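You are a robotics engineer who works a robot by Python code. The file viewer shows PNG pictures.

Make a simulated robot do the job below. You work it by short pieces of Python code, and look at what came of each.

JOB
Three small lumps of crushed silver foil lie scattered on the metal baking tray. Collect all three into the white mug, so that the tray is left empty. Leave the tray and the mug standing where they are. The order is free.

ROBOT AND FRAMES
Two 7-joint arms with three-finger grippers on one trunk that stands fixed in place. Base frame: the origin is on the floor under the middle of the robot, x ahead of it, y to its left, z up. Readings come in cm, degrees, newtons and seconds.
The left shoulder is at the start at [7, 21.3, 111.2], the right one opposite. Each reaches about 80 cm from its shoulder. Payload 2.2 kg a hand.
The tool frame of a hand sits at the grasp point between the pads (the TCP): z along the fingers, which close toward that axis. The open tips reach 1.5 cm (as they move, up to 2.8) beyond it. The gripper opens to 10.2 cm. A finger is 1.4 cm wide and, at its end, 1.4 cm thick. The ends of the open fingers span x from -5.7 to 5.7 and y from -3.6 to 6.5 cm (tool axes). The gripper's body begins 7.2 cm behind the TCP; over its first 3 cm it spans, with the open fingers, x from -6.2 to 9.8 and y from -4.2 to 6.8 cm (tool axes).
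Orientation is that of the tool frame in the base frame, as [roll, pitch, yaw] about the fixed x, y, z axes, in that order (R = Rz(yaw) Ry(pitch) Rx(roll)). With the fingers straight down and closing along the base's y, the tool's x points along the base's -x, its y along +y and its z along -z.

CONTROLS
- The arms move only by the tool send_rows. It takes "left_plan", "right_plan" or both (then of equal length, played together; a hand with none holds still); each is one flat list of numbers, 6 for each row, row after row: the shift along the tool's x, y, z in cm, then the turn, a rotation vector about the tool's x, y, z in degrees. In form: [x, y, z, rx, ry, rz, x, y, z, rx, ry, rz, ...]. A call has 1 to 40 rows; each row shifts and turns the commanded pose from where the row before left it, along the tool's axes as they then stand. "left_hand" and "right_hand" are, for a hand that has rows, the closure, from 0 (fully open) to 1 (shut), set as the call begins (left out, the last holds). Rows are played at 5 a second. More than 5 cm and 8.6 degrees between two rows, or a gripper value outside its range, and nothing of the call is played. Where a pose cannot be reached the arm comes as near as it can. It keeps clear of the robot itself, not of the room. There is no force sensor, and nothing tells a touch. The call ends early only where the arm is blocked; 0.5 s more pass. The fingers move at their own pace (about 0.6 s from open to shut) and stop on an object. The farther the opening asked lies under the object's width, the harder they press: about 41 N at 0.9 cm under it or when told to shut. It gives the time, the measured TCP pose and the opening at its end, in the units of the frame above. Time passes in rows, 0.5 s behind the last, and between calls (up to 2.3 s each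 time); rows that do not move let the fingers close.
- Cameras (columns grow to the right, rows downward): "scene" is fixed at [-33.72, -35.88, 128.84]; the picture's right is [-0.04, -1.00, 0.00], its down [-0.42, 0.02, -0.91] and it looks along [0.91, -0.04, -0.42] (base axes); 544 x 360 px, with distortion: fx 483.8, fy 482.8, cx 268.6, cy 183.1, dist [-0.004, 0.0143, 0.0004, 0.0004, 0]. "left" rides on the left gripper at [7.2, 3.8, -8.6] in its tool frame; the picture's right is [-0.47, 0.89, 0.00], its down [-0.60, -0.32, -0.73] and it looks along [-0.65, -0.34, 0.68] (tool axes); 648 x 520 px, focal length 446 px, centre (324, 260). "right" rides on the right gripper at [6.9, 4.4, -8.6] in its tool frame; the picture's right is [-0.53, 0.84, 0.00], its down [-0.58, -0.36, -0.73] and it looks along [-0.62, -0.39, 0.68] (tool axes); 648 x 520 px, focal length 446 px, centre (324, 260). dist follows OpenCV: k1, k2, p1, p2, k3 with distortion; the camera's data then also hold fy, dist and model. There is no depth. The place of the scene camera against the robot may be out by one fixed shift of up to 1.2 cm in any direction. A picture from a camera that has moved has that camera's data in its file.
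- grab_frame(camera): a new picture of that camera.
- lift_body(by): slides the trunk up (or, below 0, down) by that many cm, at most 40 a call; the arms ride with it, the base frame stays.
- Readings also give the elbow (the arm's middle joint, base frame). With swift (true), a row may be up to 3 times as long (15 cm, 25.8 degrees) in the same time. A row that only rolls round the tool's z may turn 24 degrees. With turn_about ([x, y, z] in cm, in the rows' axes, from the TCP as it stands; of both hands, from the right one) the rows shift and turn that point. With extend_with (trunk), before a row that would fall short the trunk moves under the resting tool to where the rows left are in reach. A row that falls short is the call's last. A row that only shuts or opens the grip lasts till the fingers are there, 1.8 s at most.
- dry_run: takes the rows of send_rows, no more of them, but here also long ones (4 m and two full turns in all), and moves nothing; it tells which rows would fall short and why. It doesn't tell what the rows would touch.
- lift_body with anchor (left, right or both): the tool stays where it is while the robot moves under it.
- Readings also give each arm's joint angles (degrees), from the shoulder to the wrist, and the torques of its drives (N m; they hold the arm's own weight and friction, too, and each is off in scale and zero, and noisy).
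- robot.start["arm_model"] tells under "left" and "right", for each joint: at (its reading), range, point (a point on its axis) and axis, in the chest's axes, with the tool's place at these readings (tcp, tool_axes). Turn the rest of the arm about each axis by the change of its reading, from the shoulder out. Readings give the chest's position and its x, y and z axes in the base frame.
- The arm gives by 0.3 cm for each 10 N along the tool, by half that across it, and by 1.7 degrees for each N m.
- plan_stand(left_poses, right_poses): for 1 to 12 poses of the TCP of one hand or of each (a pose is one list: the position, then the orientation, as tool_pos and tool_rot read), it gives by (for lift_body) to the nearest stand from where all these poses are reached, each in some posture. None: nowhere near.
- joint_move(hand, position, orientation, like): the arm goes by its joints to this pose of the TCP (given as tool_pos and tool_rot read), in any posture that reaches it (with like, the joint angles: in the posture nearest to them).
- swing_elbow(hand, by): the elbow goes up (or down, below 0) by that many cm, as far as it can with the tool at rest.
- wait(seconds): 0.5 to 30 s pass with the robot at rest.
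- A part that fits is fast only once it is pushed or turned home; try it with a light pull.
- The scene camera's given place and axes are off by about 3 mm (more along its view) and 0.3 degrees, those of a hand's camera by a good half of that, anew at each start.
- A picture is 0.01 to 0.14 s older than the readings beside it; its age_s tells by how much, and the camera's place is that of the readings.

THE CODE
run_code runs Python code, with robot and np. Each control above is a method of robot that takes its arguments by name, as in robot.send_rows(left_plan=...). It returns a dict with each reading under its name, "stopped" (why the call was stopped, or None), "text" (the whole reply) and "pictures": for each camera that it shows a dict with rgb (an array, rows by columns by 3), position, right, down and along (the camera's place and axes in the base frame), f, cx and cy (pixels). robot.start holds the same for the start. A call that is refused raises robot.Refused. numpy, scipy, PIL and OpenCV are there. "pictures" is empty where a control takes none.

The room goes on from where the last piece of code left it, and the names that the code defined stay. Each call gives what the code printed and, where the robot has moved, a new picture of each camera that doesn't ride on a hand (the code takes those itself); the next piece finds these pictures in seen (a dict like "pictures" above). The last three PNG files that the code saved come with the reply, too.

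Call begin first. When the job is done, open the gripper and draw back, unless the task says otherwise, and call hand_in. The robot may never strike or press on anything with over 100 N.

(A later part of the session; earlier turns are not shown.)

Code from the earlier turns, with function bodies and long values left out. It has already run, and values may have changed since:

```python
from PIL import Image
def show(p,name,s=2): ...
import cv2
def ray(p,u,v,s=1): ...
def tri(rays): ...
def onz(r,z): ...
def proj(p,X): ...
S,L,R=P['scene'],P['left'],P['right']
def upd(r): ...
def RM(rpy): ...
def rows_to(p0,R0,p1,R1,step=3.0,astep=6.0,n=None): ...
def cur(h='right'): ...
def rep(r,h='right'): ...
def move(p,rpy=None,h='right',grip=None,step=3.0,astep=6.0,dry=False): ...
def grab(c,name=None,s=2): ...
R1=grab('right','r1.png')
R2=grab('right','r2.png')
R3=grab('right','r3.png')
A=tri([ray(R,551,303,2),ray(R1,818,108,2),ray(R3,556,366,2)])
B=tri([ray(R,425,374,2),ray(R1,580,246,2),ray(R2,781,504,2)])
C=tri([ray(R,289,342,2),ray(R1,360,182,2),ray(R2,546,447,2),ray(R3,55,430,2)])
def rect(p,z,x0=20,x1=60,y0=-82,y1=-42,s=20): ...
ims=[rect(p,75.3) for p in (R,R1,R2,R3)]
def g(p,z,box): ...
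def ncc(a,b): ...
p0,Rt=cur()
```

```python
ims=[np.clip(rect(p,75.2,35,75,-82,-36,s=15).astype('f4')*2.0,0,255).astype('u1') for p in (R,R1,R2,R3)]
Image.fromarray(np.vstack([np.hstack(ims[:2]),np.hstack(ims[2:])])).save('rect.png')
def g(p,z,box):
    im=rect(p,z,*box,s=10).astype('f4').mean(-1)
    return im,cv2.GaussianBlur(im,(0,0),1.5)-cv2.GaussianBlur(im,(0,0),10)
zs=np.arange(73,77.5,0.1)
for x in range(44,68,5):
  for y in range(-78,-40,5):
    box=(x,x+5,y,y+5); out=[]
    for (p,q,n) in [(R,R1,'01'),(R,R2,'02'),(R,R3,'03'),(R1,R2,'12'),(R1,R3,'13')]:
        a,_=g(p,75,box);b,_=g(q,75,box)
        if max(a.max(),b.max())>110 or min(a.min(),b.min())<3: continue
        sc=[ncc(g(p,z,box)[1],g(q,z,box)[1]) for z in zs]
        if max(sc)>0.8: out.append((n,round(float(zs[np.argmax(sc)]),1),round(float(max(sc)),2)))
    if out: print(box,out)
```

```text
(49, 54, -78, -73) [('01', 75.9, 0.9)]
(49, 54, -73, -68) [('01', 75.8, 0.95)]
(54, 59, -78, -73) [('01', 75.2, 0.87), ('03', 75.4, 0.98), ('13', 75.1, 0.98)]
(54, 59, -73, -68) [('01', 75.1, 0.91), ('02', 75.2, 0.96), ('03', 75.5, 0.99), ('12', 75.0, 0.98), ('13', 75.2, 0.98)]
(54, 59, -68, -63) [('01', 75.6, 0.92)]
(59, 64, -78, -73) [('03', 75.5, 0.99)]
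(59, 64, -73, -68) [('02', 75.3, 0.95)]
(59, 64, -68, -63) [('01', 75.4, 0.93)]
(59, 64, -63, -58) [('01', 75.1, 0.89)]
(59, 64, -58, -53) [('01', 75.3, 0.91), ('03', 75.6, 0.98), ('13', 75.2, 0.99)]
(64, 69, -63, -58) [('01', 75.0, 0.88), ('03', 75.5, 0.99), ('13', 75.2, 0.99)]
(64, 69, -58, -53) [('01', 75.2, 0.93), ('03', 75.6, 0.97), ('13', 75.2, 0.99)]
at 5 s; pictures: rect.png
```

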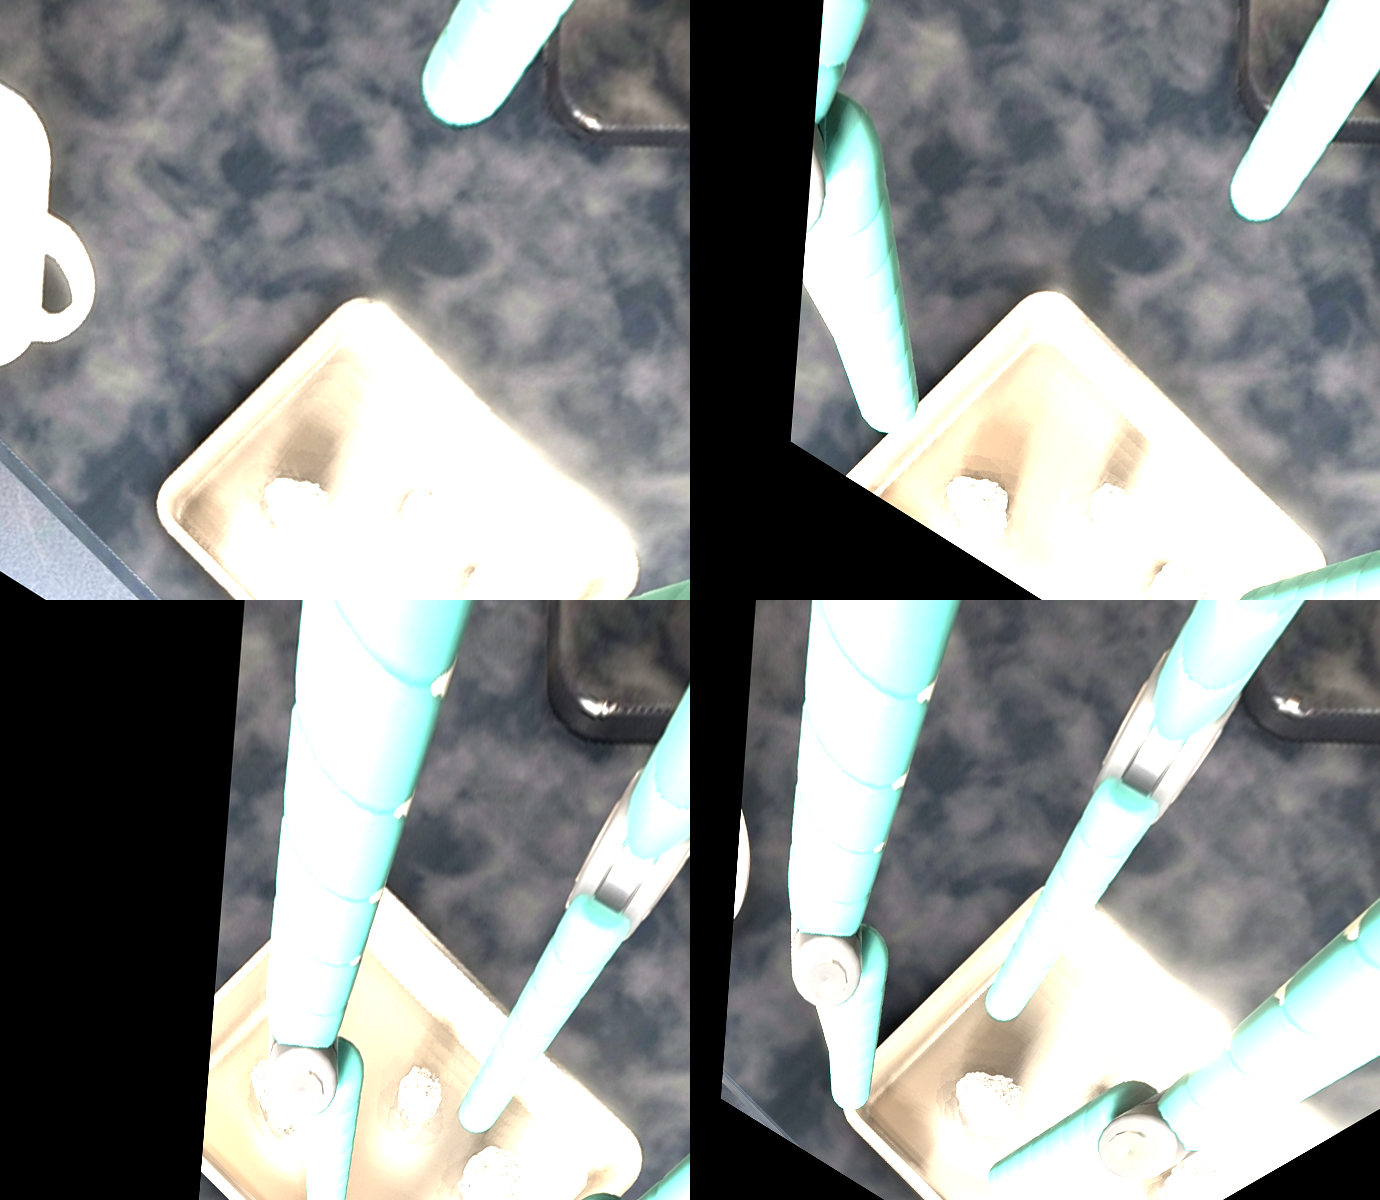

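```python
move([39,-46,95],[180,0,180],grip=0.0)
move([48,-32,95],[180,0,180])
M1=grab('right','m1.png')
move([53,-36,92],[180,0,180])
M2=grab('right','m2.png')
```

```text
stopped None | pos [38.92, -46.08, 95.09] rot [-179.8, 0.3, 179.9] w 9.9 | j [34.5, 79.3, -16.4, 102.9, 84.8, -109.7, 16.7] elbow [13.08, -50.9, 106.78] chest [-0.09, -0.01, 110.96] tq [8.68, 9.18, 6.16, 0.48, 0.06, -0.01, -0.14]
stopped None | pos [48.12, -31.77, 94.86] rot [-179.9, -0.2, 179.9] w 9.9 | j [75.4, 57.4, -60.5, 96.7, 84.0, -107.9, 36.6] elbow [24.88, -45.59, 108.08] chest [-0.01, -0.03, 111.15] tq [13.53, 2.17, 6.45, 1.04, -0.04, 0.13, -0.09]
stopped None | pos [53.01, -36.08, 92.07] rot [180.0, -0.2, 180.0] w 9.9 | j [75.2, 53.0, -62.2, 79.0, 78.2, -103.8, 22.6] elbow [26.94, -43.68, 107.29] chest [-0.0, -0.01, 111.15] tq [15.62, 2.49, 5.85, 1.32, -0.15, 0.12, -0.14]
at 10 s; pictures: scene, m1.png, m2.png
```

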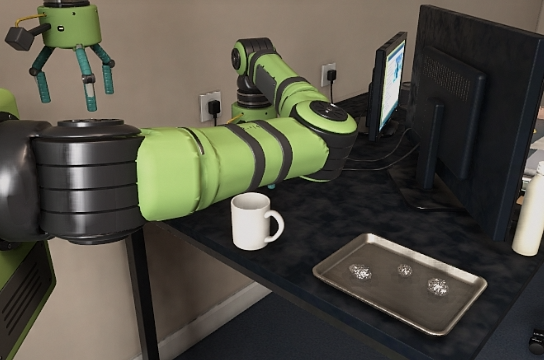

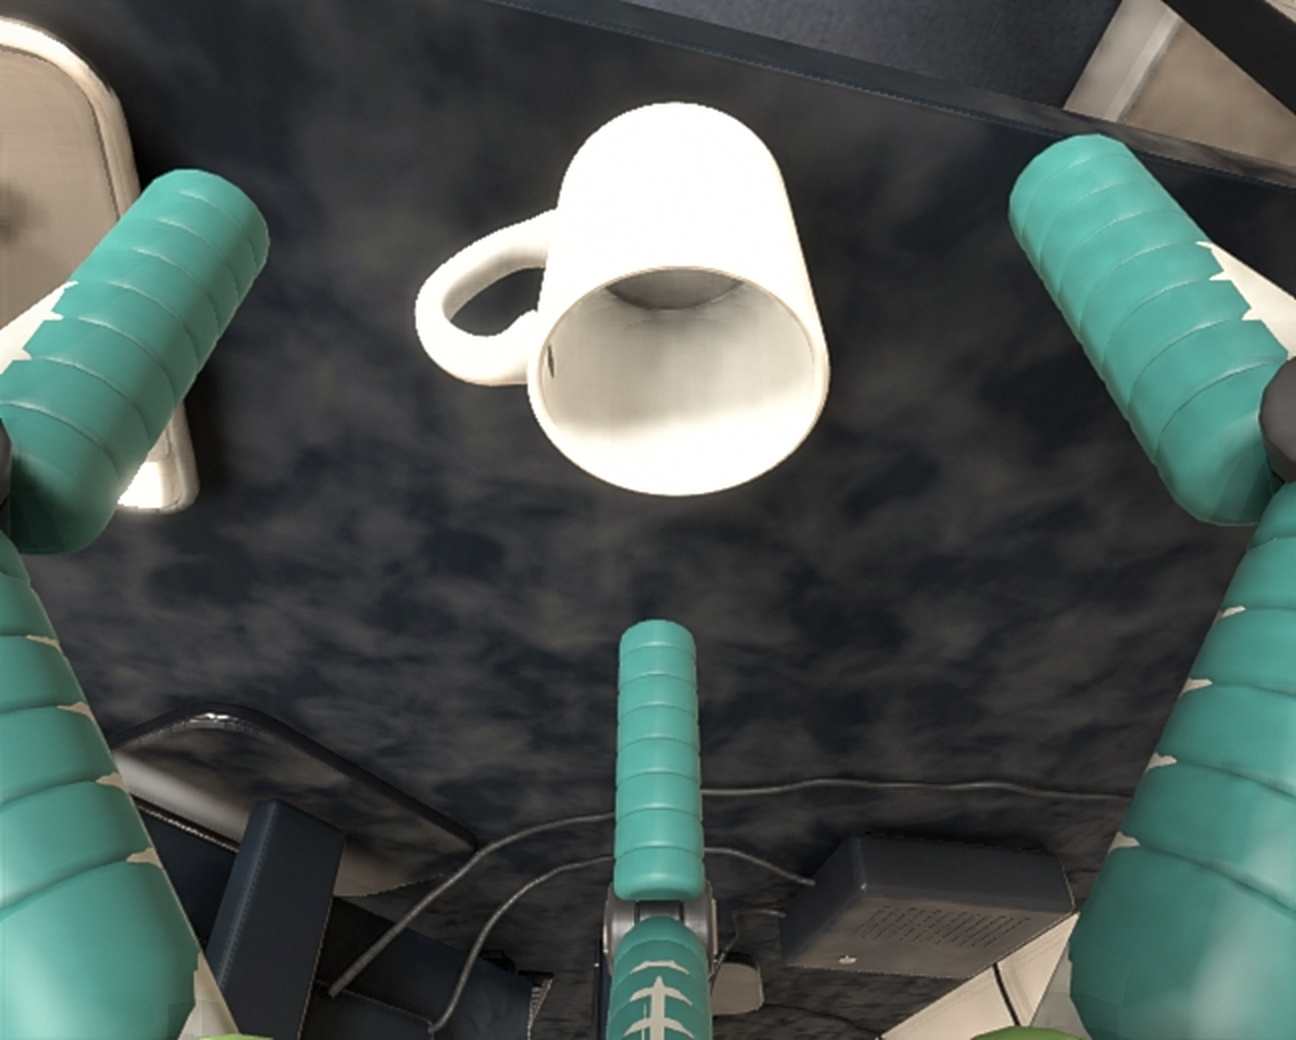

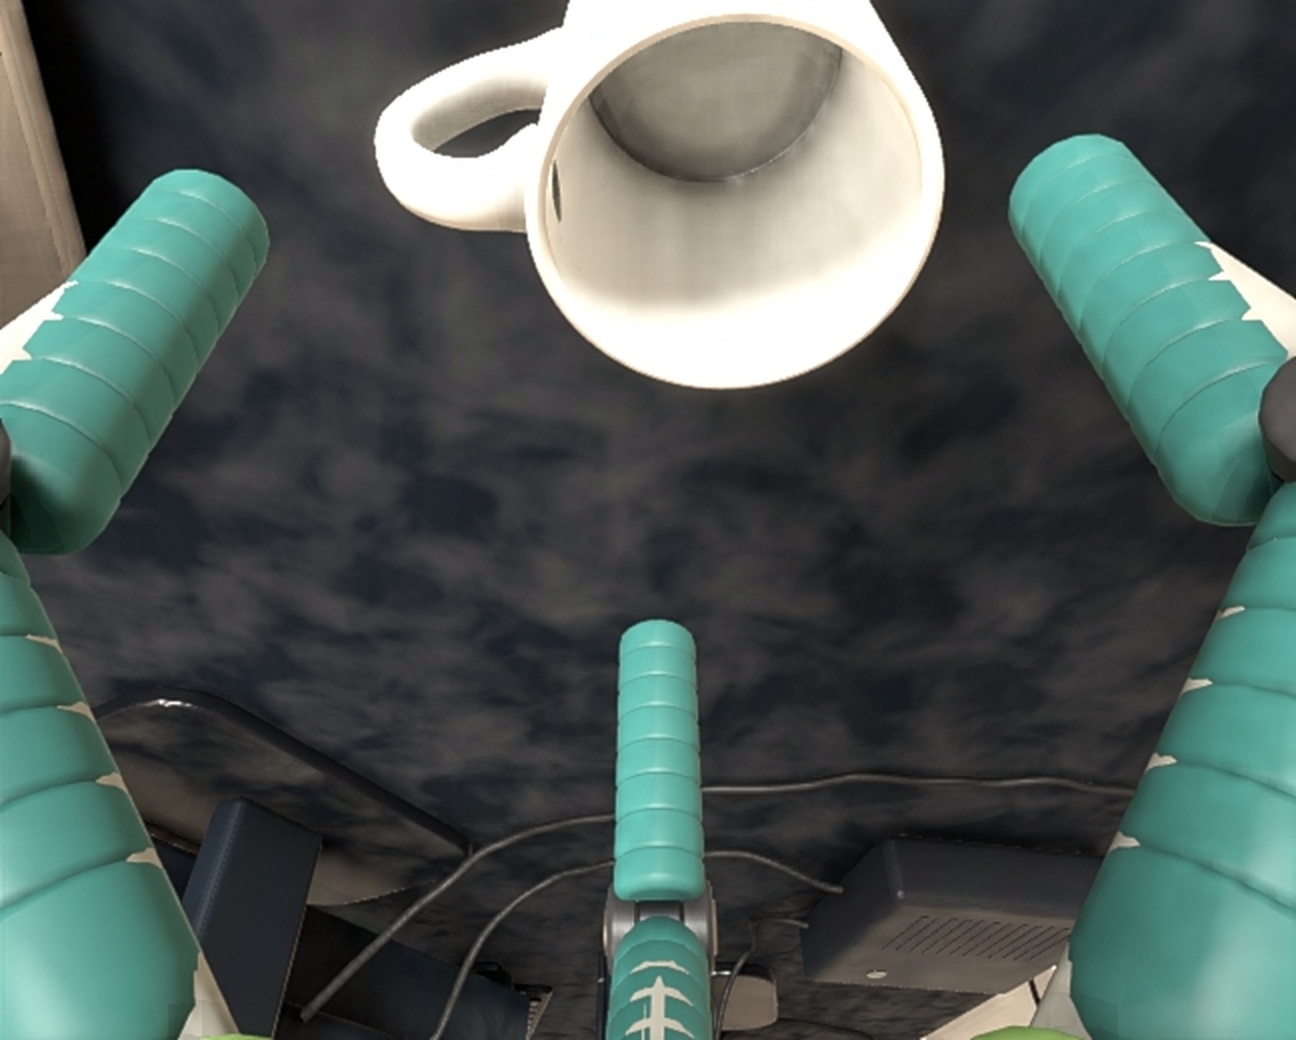

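```python
from scipy.optimize import least_squares
obs=[(M1,[(528,385),(545,437),(600,478),(678,495),(760,476),(812,430),(829,378)]),
     (M2,[(526,210),(548,289),(620,360),(725,389),(830,360),(912,278),(944,180)]),
     (L,[(196,422),(215,458),(255,482),(300,492),(340,481),(361,450)])]
def f(x,ob):
    return [np.hypot(*(onz_(ray(p,u,v,2),x[2])[:2]-x[:2]))-x[3] for p,uv in ob for u,v in uv]
def onz_(r,z): o,d=r; return o+d*(z-o[2])/d[2]
for ob in (obs[:2],obs):
    s=least_squares(f,[55,-35,84,4],args=(ob,));print(s.x.round(2),np.abs(s.fun).max())
mug=s.x
for p,uv in [(M1,[(541,380),(680,269),(815,365),(600,288),(770,293)]),(M2,[(547,195),(740,22),(922,180),(620,62),(860,62)])]:
    print([round(float(np.hypot(*(onz_(ray(p,u,v,2),mug[2]-0.1)[:2]-mug[:2]))),2) for u,v in uv])
```

```text
[ 54.36 -35.07  84.62   4.02] 0.11120018980250279
[ 54.6  -35.18  84.42   4.05] 0.23706592835681128
[3.72, 3.72, 3.74, 3.76, 3.78]
[3.77, 3.82, 3.68, 3.87, 3.73]
at 10 s; pictures: none, as the robot has not moved
```

```python
MUG=np.array([54.4,-35.1,84.6])
move([44,-50,93],[180,0,-160],grip=0.4)
move([40.5,-55.0,83],[180,0,-150])
def overlay(p,name,pts=(),s=2):
    im=np.array(Image.fromarray(p['rgb']).resize((p['rgb'].shape[1]*s,p['rgb'].shape[0]*s),Image.LANCZOS))
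    for X in pts:
        u,v=(proj(p,X)+0.5)*s-0.5; cv2.circle(im,(int(round(u)),int(round(v))),4,(255,0,0),-1)
    Image.fromarray(im).save(name)
a1=grab('right')
p0,Rt=cur()
pts=[[p0[0],p0[1],76.55]]+[[p0[0]+3.65*np.cos(t),p0[1]+3.65*np.sin(t),75.6] for t in np.radians([0,120,240])]
overlay(a1,'a1.png',pts)
```

```text
stopped None | pos [43.95, -50.16, 93.05] rot [179.9, 0.7, -159.8] w 5.92 | j [69.1, 76.7, -58.0, 84.4, 84.3, -100.5, -14.4] elbow [16.24, -49.95, 109.52] chest [0.03, 0.01, 111.15] tq [10.79, 4.45, 6.37, 0.57, -0.09, -0.05, -0.15]
stopped None | pos [40.28, -55.03, 82.82] rot [180.0, -0.5, -150.2] w 5.92 | j [54.9, 82.3, -63.1, 80.5, 86.7, -81.7, -32.5] elbow [12.87, -50.93, 108.27] chest [-0.0, 0.01, 111.15] tq [8.27, 7.22, 5.95, 0.22, -0.08, -0.04, -0.12]
at 13 s; pictures: scene, a1.png
```

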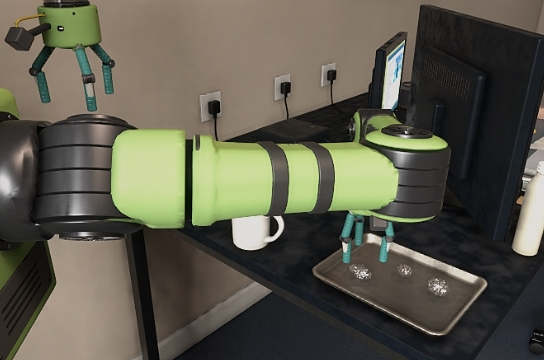

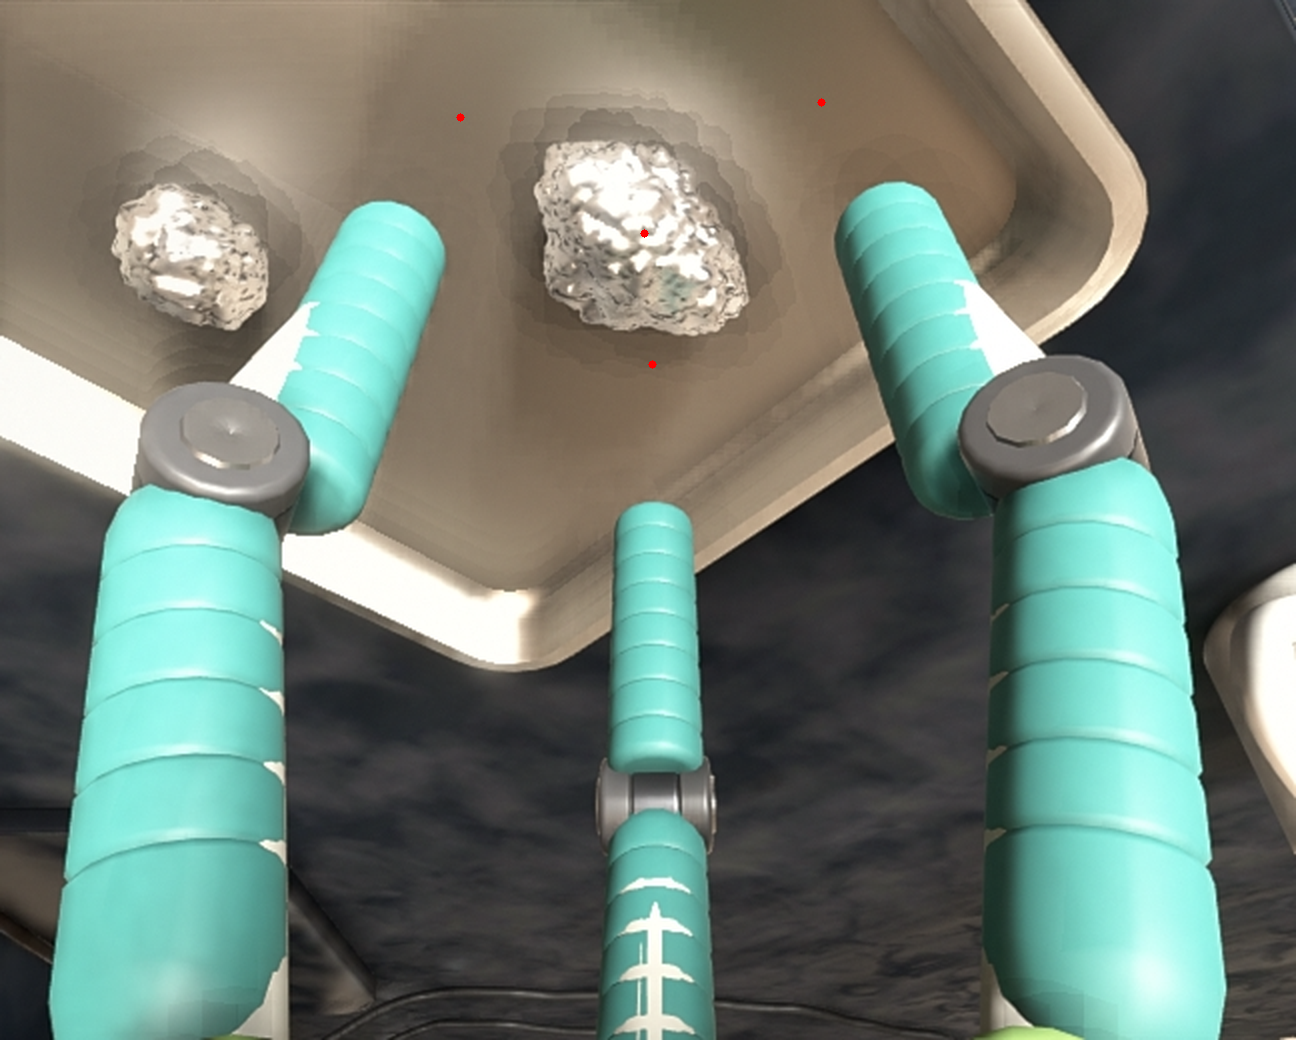

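```python
move([40.45,-55.1,80.0],[180,0,-150],step=1.0)
r=upd(robot.wait(seconds=0.5));rep(r)
move([40.45,-55.1,78.6],[180,0,-150],step=0.5)
a2=grab('right','a2.png')
s=grab('scene');Image.fromarray(s['rgb'][180:340,290:500]).resize((1260,960),Image.LANCZOS).save('s.png')
```

```text
stopped None | pos [40.61, -55.25, 80.12] rot [-179.8, -0.1, -150.1] w 5.92 | j [52.1, 80.8, -64.3, 78.7, 86.5, -77.2, -33.0] elbow [13.87, -50.45, 107.73] chest [0.02, -0.01, 111.15] tq [8.36, 7.91, 5.94, -0.16, -0.03, 0.12, -0.11]
stopped None | pos [40.61, -55.23, 80.11] rot [-179.8, -0.1, -150.1] w 5.92 | j [52.1, 80.8, -64.3, 78.8, 86.5, -77.2, -32.9] elbow [13.87, -50.45, 107.73] chest [0.01, -0.01, 111.15] tq [8.87, 8.66, 6.24, 0.42, -0.01, -0.03, -0.13]
stopped None | pos [40.41, -54.89, 78.65] rot [179.8, 0.3, -150.2] w 5.92 | j [50.4, 80.2, -64.8, 77.9, 87.1, -74.9, -33.3] elbow [13.65, -50.69, 107.28] chest [0.01, -0.01, 111.15] tq [8.42, 9.04, 5.8, 0.35, 0.06, 0.1, -0.09]
at 16 s; pictures: scene, a2.png, s.png
```

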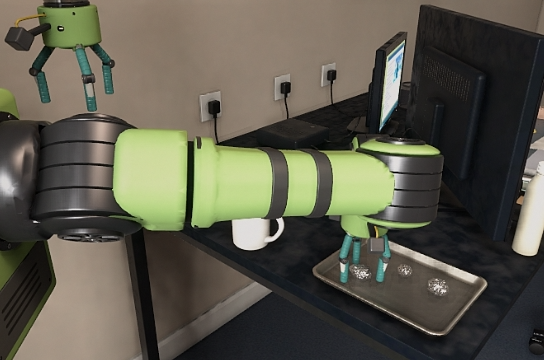

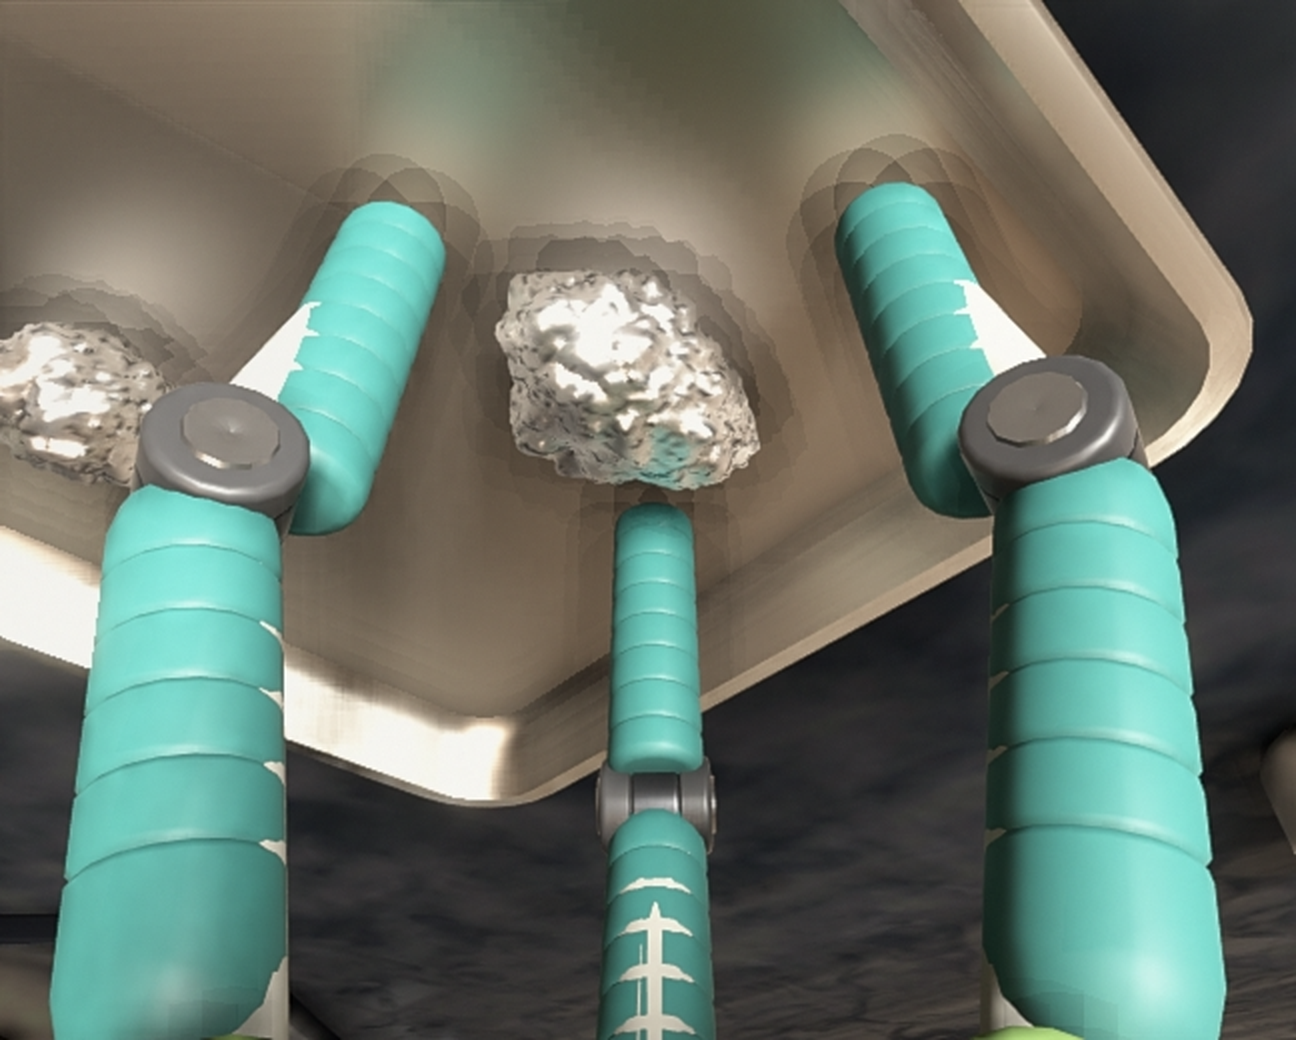

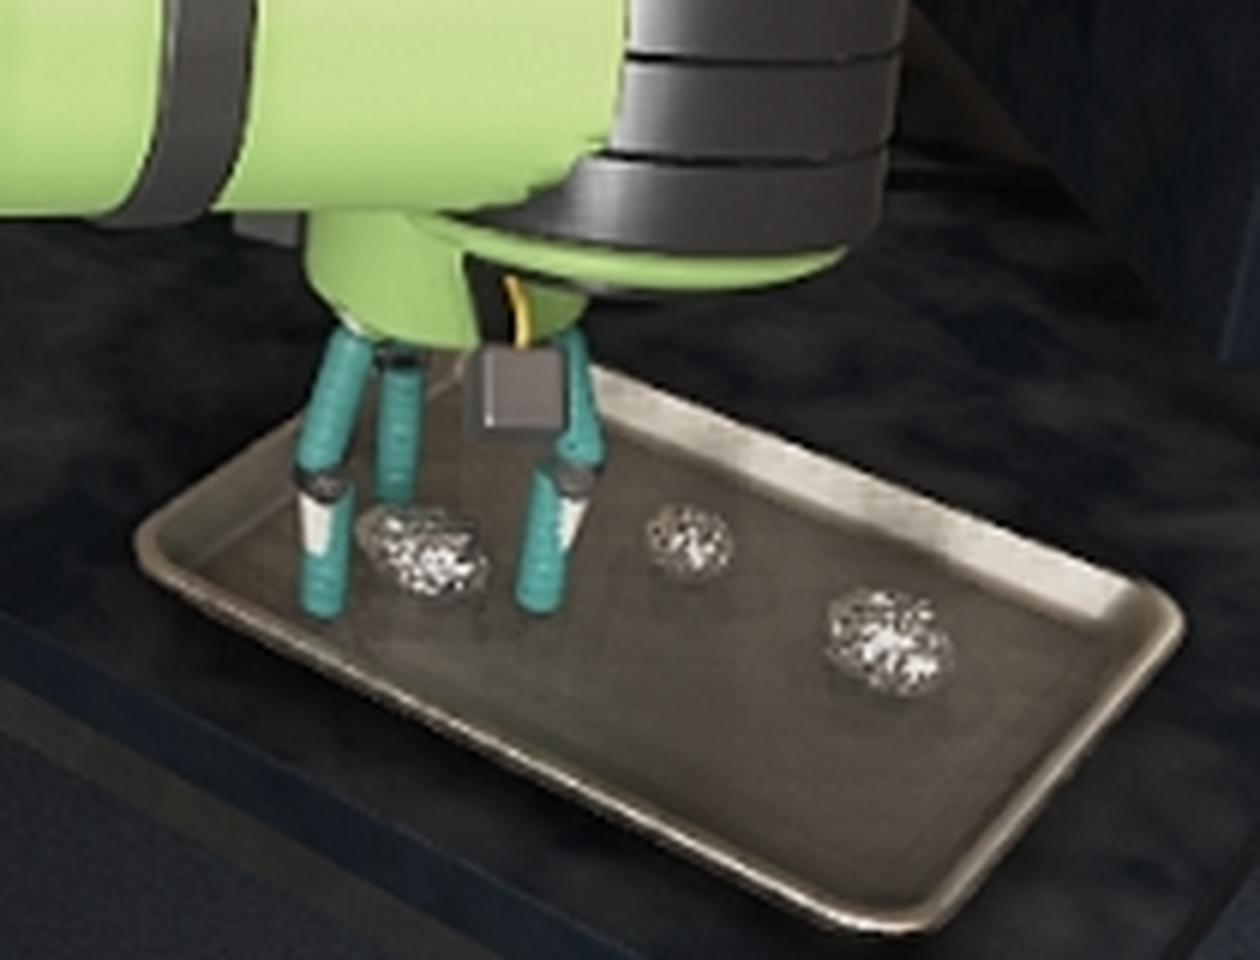

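```python
def nudge(d,grip=None,n=1,h='right'):
    p0,Rt=cur(h); v=Rt.inv().apply(np.array(d,float))/n
    kw={h+'_plan':[float(x) for x in list(v)+[0,0,0]]*n}
    if grip is not None: kw[h+'_hand']=grip
    r=upd(robot.send_rows(**kw)); rep(r,h); return r
def grip(c,n=2): return nudge([0,0,0],grip=c,n=n)
print(tri([ray(a1,638,235,2),ray(a2,625,378,2),ray(R1,818,108,2),ray(R3,556,366,2)]))
nudge([0.05,-0.2,-0.2])
grip(0.56);grip(0.66);grip(0.73)
a3=grab('right','a3.png')
```

```text
(array([ 40.66, -55.17,  76.29]), [0.18, 0.12, 0.14, 0.05])
stopped None | pos [40.28, -55.09, 78.48] rot [179.8, 0.3, -150.2] w 5.92 | j [50.3, 80.0, -64.9, 77.3, 87.1, -74.7, -33.8] elbow [13.68, -50.51, 107.16] chest [0.01, -0.02, 111.15] tq [8.53, 7.93, 6.01, -0.14, -0.01, 0.1, -0.13]
stopped None | pos [40.28, -55.09, 78.47] rot [179.8, 0.3, -150.2] w 4.32 | j [50.2, 80.0, -64.9, 77.2, 87.1, -74.7, -33.8] elbow [13.68, -50.51, 107.16] chest [0.01, -0.01, 111.15] tq [9.02, 8.53, 6.2, 0.24, 0.01, 0.0, -0.12]
stopped None | pos [40.29, -55.08, 78.47] rot [179.8, 0.3, -150.2] w 3.2 | j [50.3, 80.0, -64.9, 77.2, 87.1, -74.7, -33.8] elbow [13.68, -50.51, 107.16] chest [0.01, -0.01, 111.15] tq [8.57, 8.68, 5.92, 0.22, -0.01, -0.02, -0.1]
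stopped None | pos [40.28, -55.08, 78.47] rot [179.8, 0.3, -150.2] w 3.08 | j [50.3, 80.0, -64.9, 77.2, 87.1, -74.7, -33.8] elbow [13.68, -50.51, 107.16] chest [0.01, -0.01, 111.15] tq [9.21, 8.76, 5.77, 0.02, -0.04, 0.05, -0.07]
at 19 s; pictures: scene, a3.png
```

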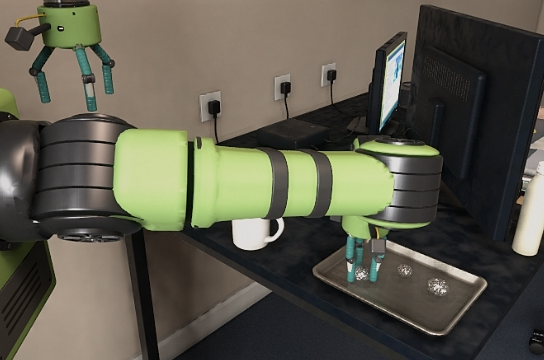

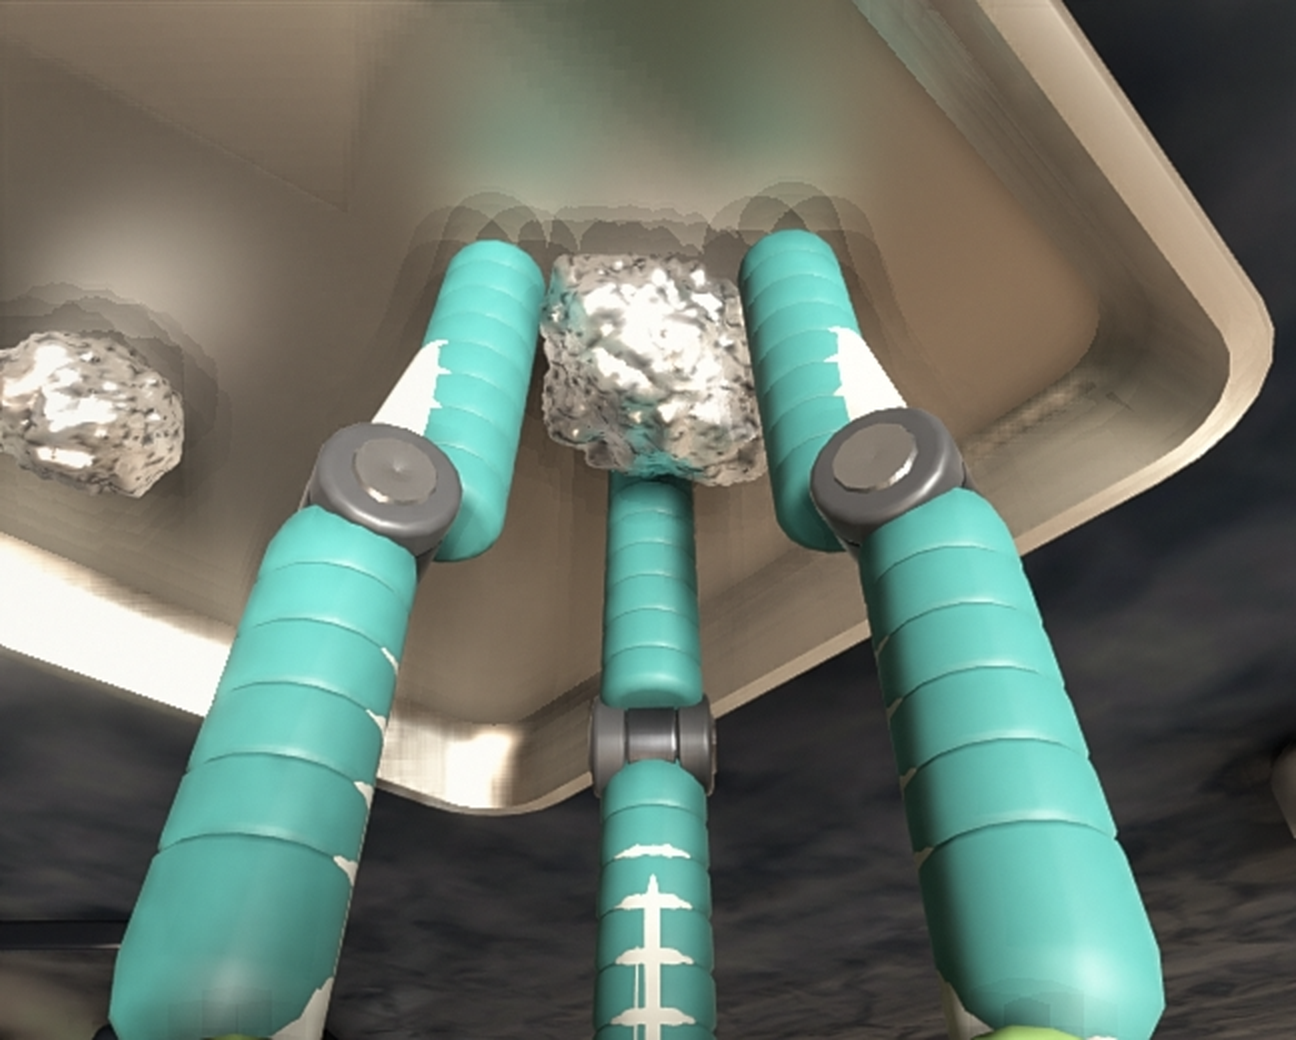

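```python
nudge([0,0,4],n=4)
a4=grab('right','a4.png')
```

```text
stopped None | pos [40.49, -55.1, 82.43] rot [179.8, 0.3, -150.2] w 3.08 | j [53.4, 82.0, -62.2, 79.9, 87.1, -80.7, -33.1] elbow [13.23, -50.8, 108.45] chest [0.01, 0.0, 111.15] tq [9.14, 8.31, 6.85, 0.35, 0.03, -0.03, -0.16]
at 20 s; pictures: scene, a4.png
```

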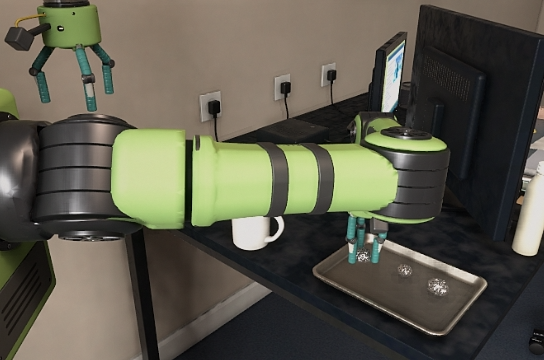

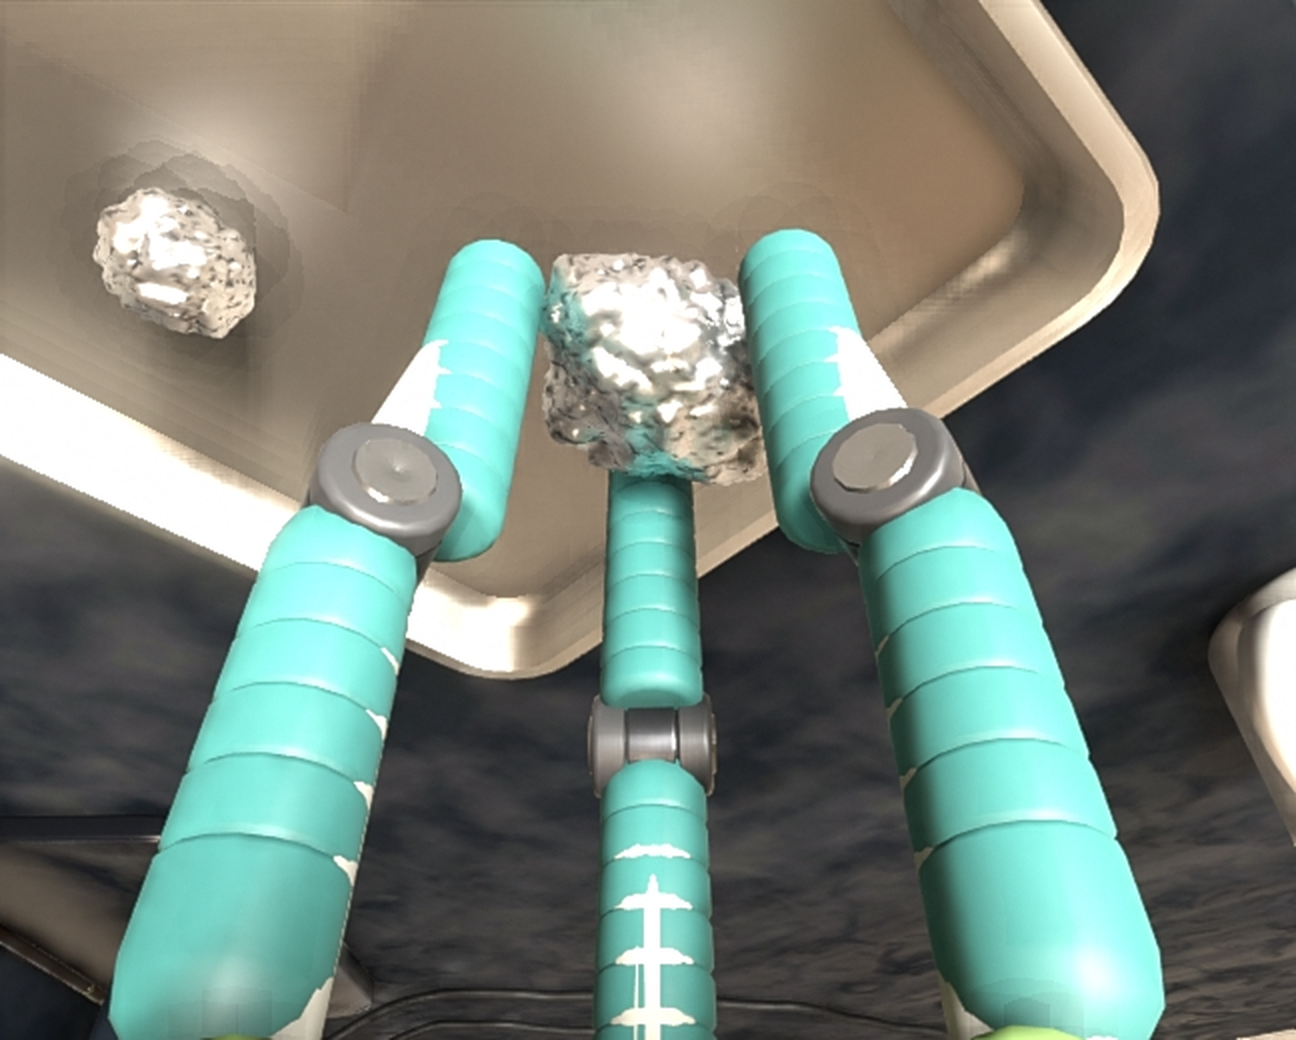

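```python
move([41.5,-53.5,92],[180,0,-150],step=2.5)
move([54.4,-35.1,92],[180,0,-150],step=2.5)
move([54.4,-35.1,88.6],[180,0,-150],step=1.2)
def mugview(name):
    p=grab('right'); p0,Rt=cur()
    pts=[MUG+4.02*np.array([np.cos(t),np.sin(t),0]) for t in np.radians(np.arange(0,360,20))]
    overlay(p,name,pts); return p
a5=mugview('a5.png')
```

```text
stopped None | pos [41.62, -53.31, 92.02] rot [-179.9, -0.2, -149.8] w 3.08 | j [65.8, 81.4, -58.3, 83.4, 85.3, -97.4, -29.6] elbow [13.97, -50.64, 110.18] chest [-0.02, 0.08, 111.59] tq [9.75, 5.86, 6.48, 0.82, 0.08, -0.11, -0.05]
stopped None | pos [54.12, -35.18, 91.86] rot [179.9, 0.0, -149.8] w 3.08 | j [77.0, 50.6, -63.9, 76.2, 78.1, -103.3, -7.9] elbow [28.0, -43.03, 107.49] chest [-0.01, -0.09, 110.88] tq [14.83, 2.46, 6.08, 1.64, 0.02, 0.11, -0.13]
stopped None | pos [54.44, -35.17, 88.72] rot [179.9, 0.0, -149.8] w 3.08 | j [73.5, 50.2, -64.5, 75.4, 76.7, -99.4, -8.5] elbow [27.81, -42.62, 106.43] chest [0.01, -0.08, 110.88] tq [15.27, 2.35, 6.1, 0.98, -0.02, 0.12, -0.17]
at 25 s; pictures: scene, a5.png
```

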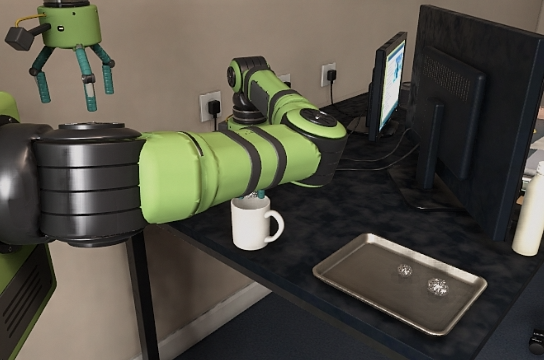

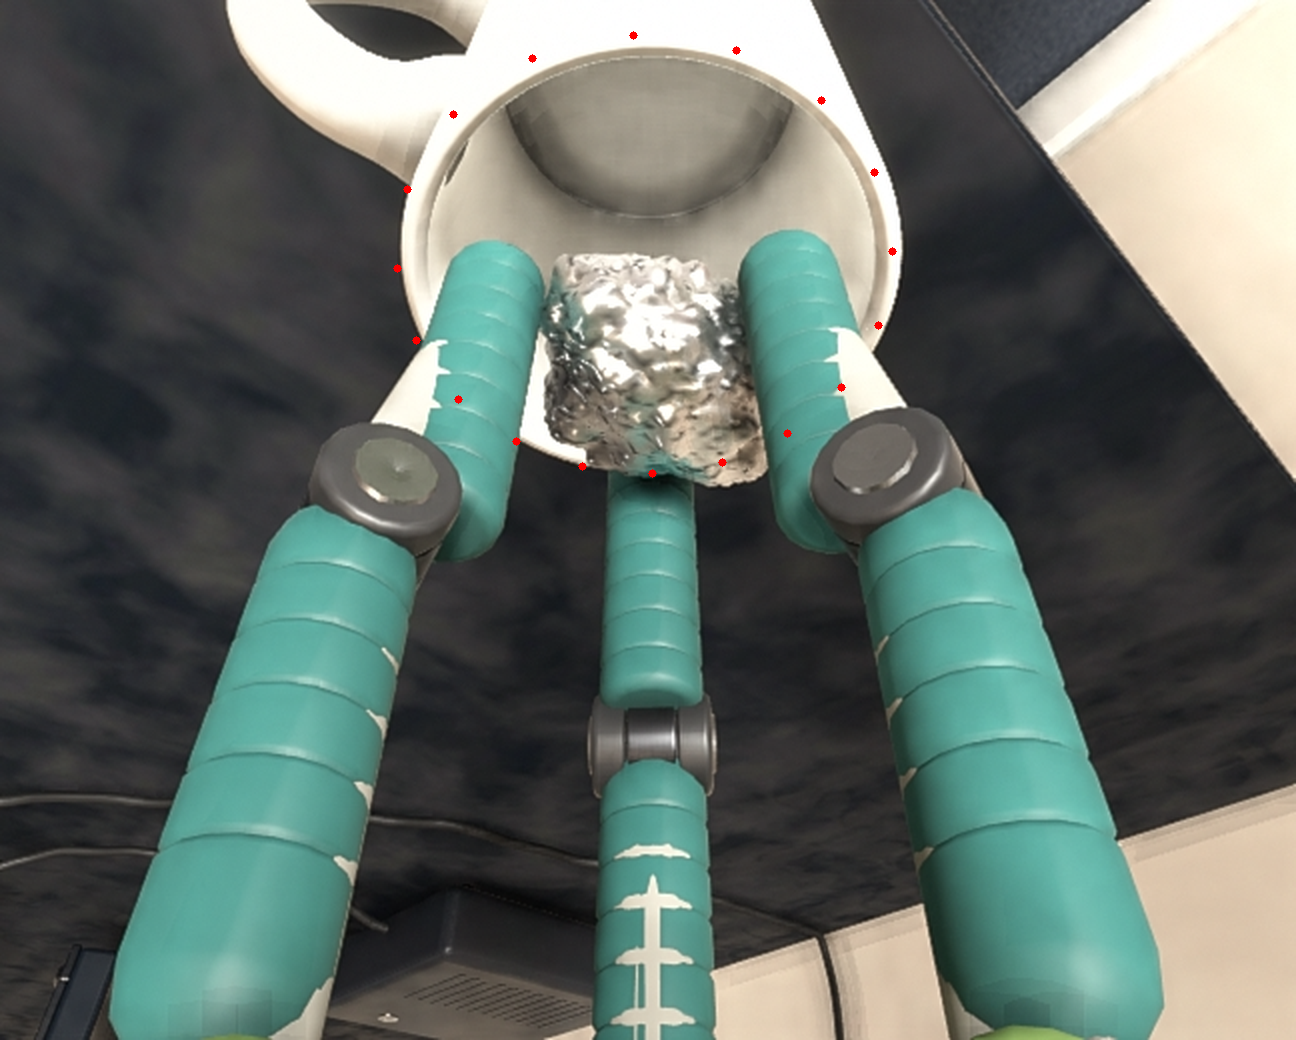

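```python
nudge([0,0.12,-3.0],n=5)
a6=mugview('a6.png')
grip(0.61,n=4)
a7=grab('right','a7.png')
```

```text
stopped None | pos [54.57, -35.07, 85.83] rot [179.9, 0.0, -149.8] w 3.08 | j [70.4, 49.8, -64.9, 74.8, 75.5, -96.0, -8.8] elbow [27.7, -42.54, 104.8] chest [0.02, -0.08, 110.88] tq [15.13, 2.21, 5.84, 1.42, -0.02, 0.08, -0.15]
stopped None | pos [54.57, -35.05, 85.83] rot [179.9, 0.1, -150.1] w 3.78 | j [70.4, 49.8, -64.9, 74.8, 75.4, -96.0, -8.3] elbow [27.91, -42.7, 104.84] chest [0.01, -0.07, 110.88] tq [15.71, 2.93, 6.05, 1.66, -0.01, 0.07, -0.07]
at 28 s; pictures: scene, a6.png, a7.png
```

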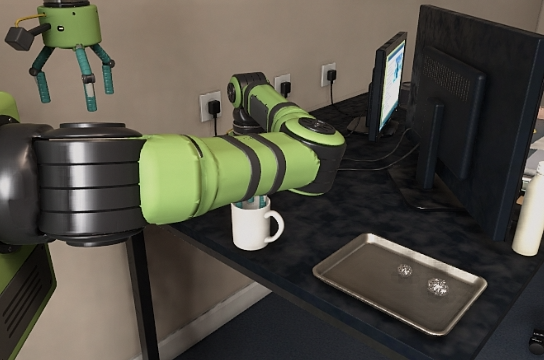

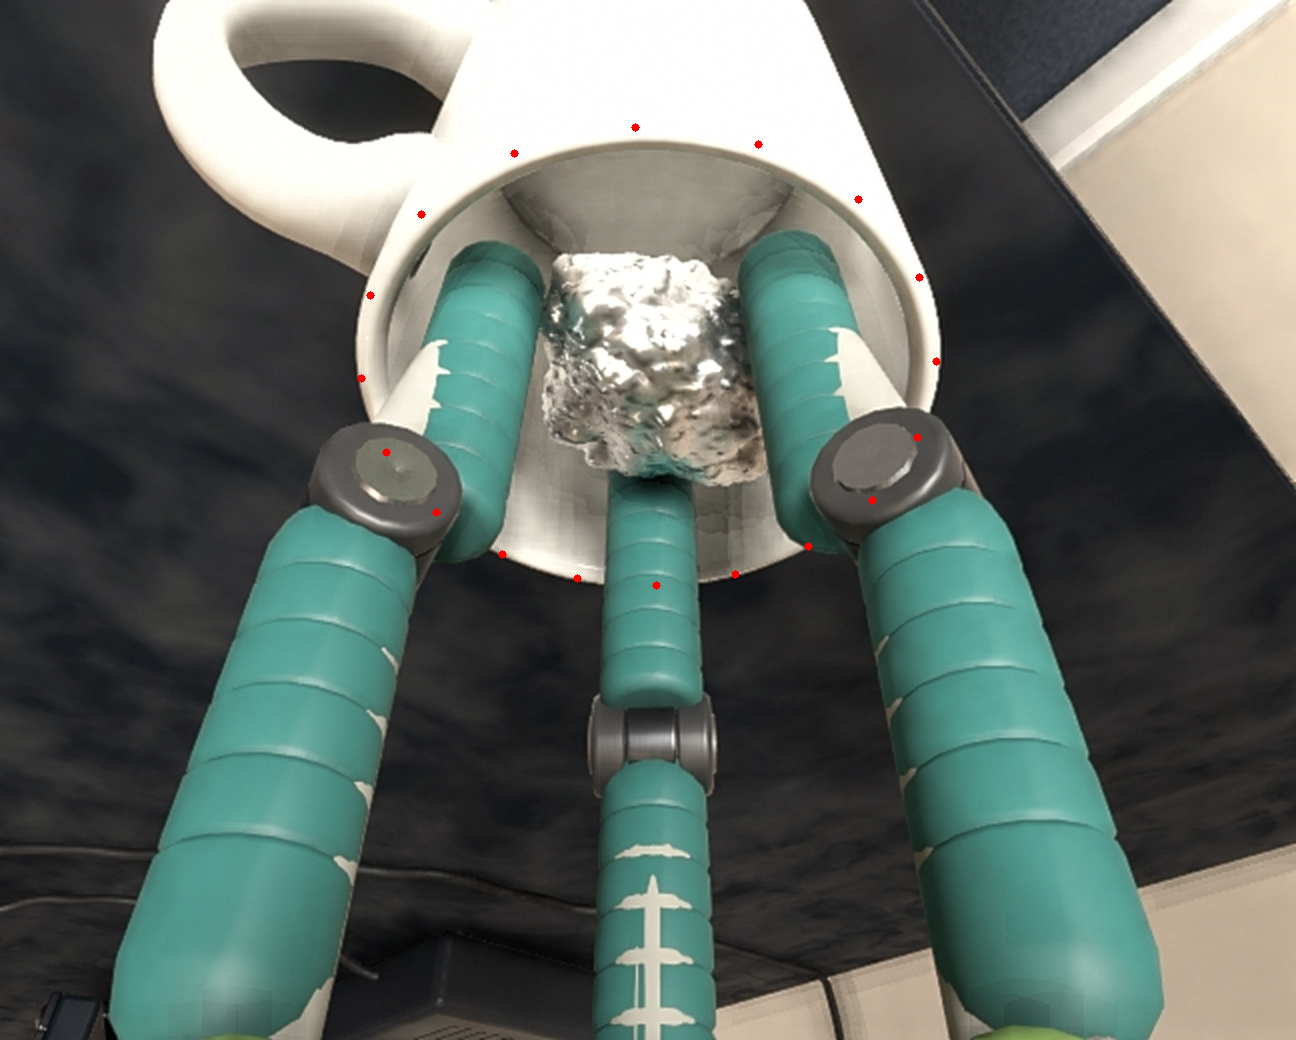

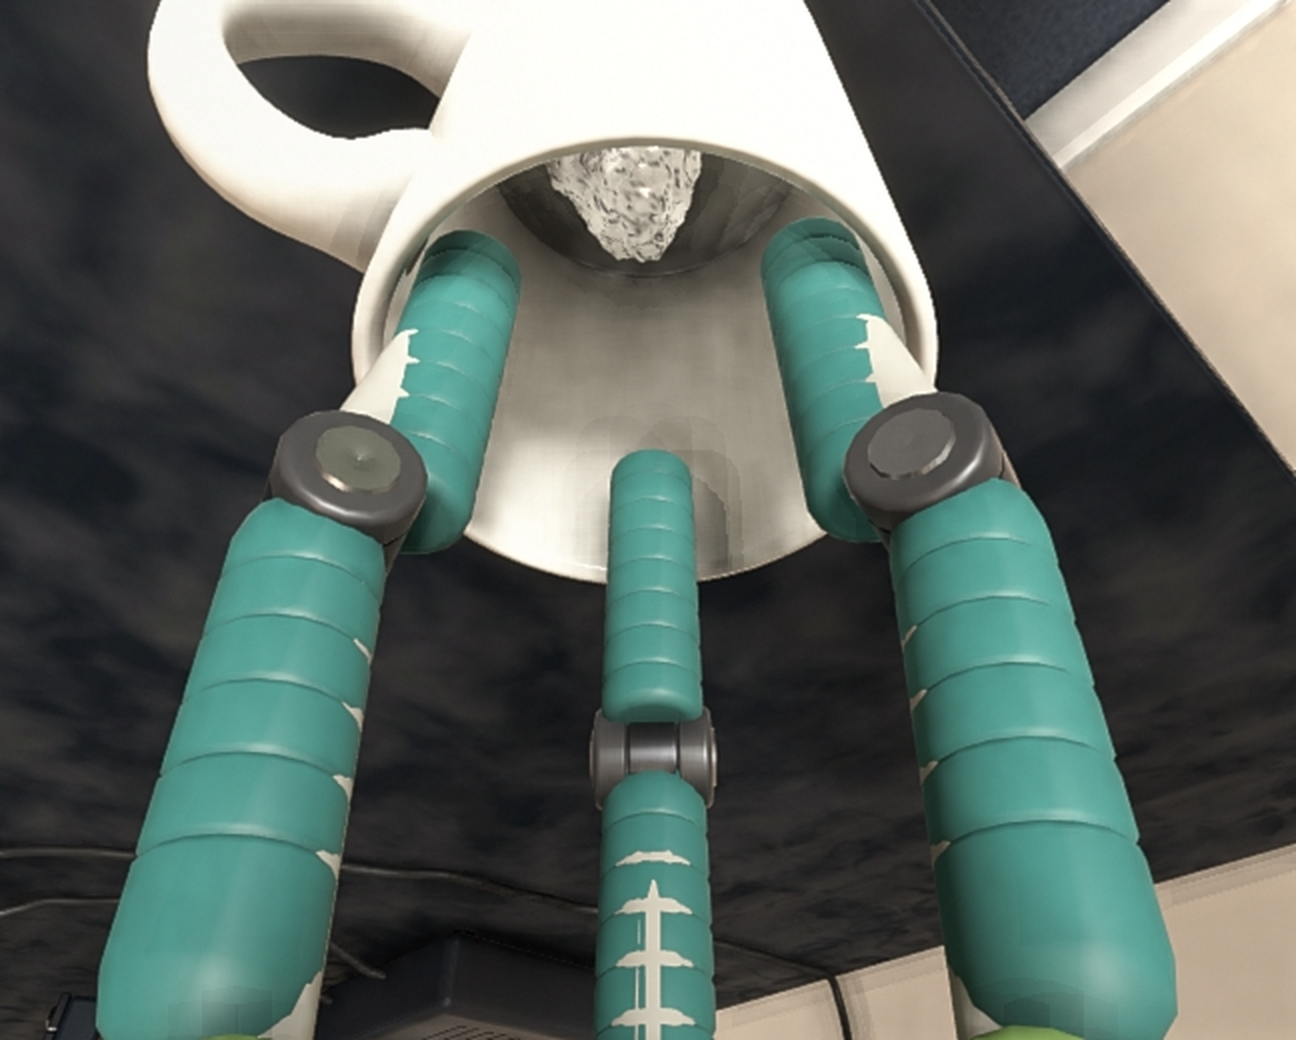

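```python
grip(0.7)
nudge([0,0,6.5],n=5)
move([40,-56,92],[180,0,180],grip=0.44)
move([35.15,-67.7,83],[180,0,155])
def view(name,zc=76.55,rad=3.5):
    p=grab('right');p0,Rt=cur()
    pts=[[p0[0],p0[1],zc]]+[np.r_[(p0+Rt.apply([rad*np.cos(t),rad*np.sin(t),0]))[:2],75.6] for t in np.radians([90,-30,-150])]
    overlay(p,name,pts);return p
c1=view('c1.png')
Image.fromarray(rect(c1,76.7,29,43,-75,-61,s=60)).save('rect.png')
```

```text
stopped None | pos [54.57, -35.06, 85.83] rot [179.8, 0.1, -150.3] w 2.9 | j [70.4, 49.8, -64.9, 74.8, 75.4, -96.0, -8.3] elbow [27.91, -42.7, 104.84] chest [0.01, -0.07, 110.88] tq [15.74, 2.57, 6.0, 1.92, 0.0, 0.0, -0.16]
stopped None | pos [54.53, -35.02, 92.14] rot [179.8, 0.1, -150.3] w 2.9 | j [76.7, 49.6, -62.5, 75.3, 77.1, -104.3, -7.7] elbow [28.34, -42.64, 107.33] chest [0.01, -0.08, 110.88] tq [15.79, 1.31, 6.03, 1.53, 0.0, -0.1, -0.1]
stopped None | pos [39.84, -56.19, 92.18] rot [179.9, 0.1, -179.6] w 5.48 | j [66.2, 84.5, -58.8, 80.7, 86.6, -96.9, -5.0] elbow [12.57, -51.16, 110.31] chest [0.03, -0.06, 110.91] tq [8.12, 5.59, 6.3, 0.25, -0.11, -0.13, -0.07]
stopped None | pos [35.2, -67.63, 83.01] rot [-179.6, 0.0, 155.1] w 5.48 | j [55.8, 82.2, -63.2, 52.3, 90.5, -81.7, -6.0] elbow [13.11, -50.66, 108.1] chest [0.0, -0.05, 110.91] tq [7.08, 9.14, 5.01, -0.11, -0.15, 0.1, -0.1]
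at 37 s; pictures: scene, c1.png, rect.png
```

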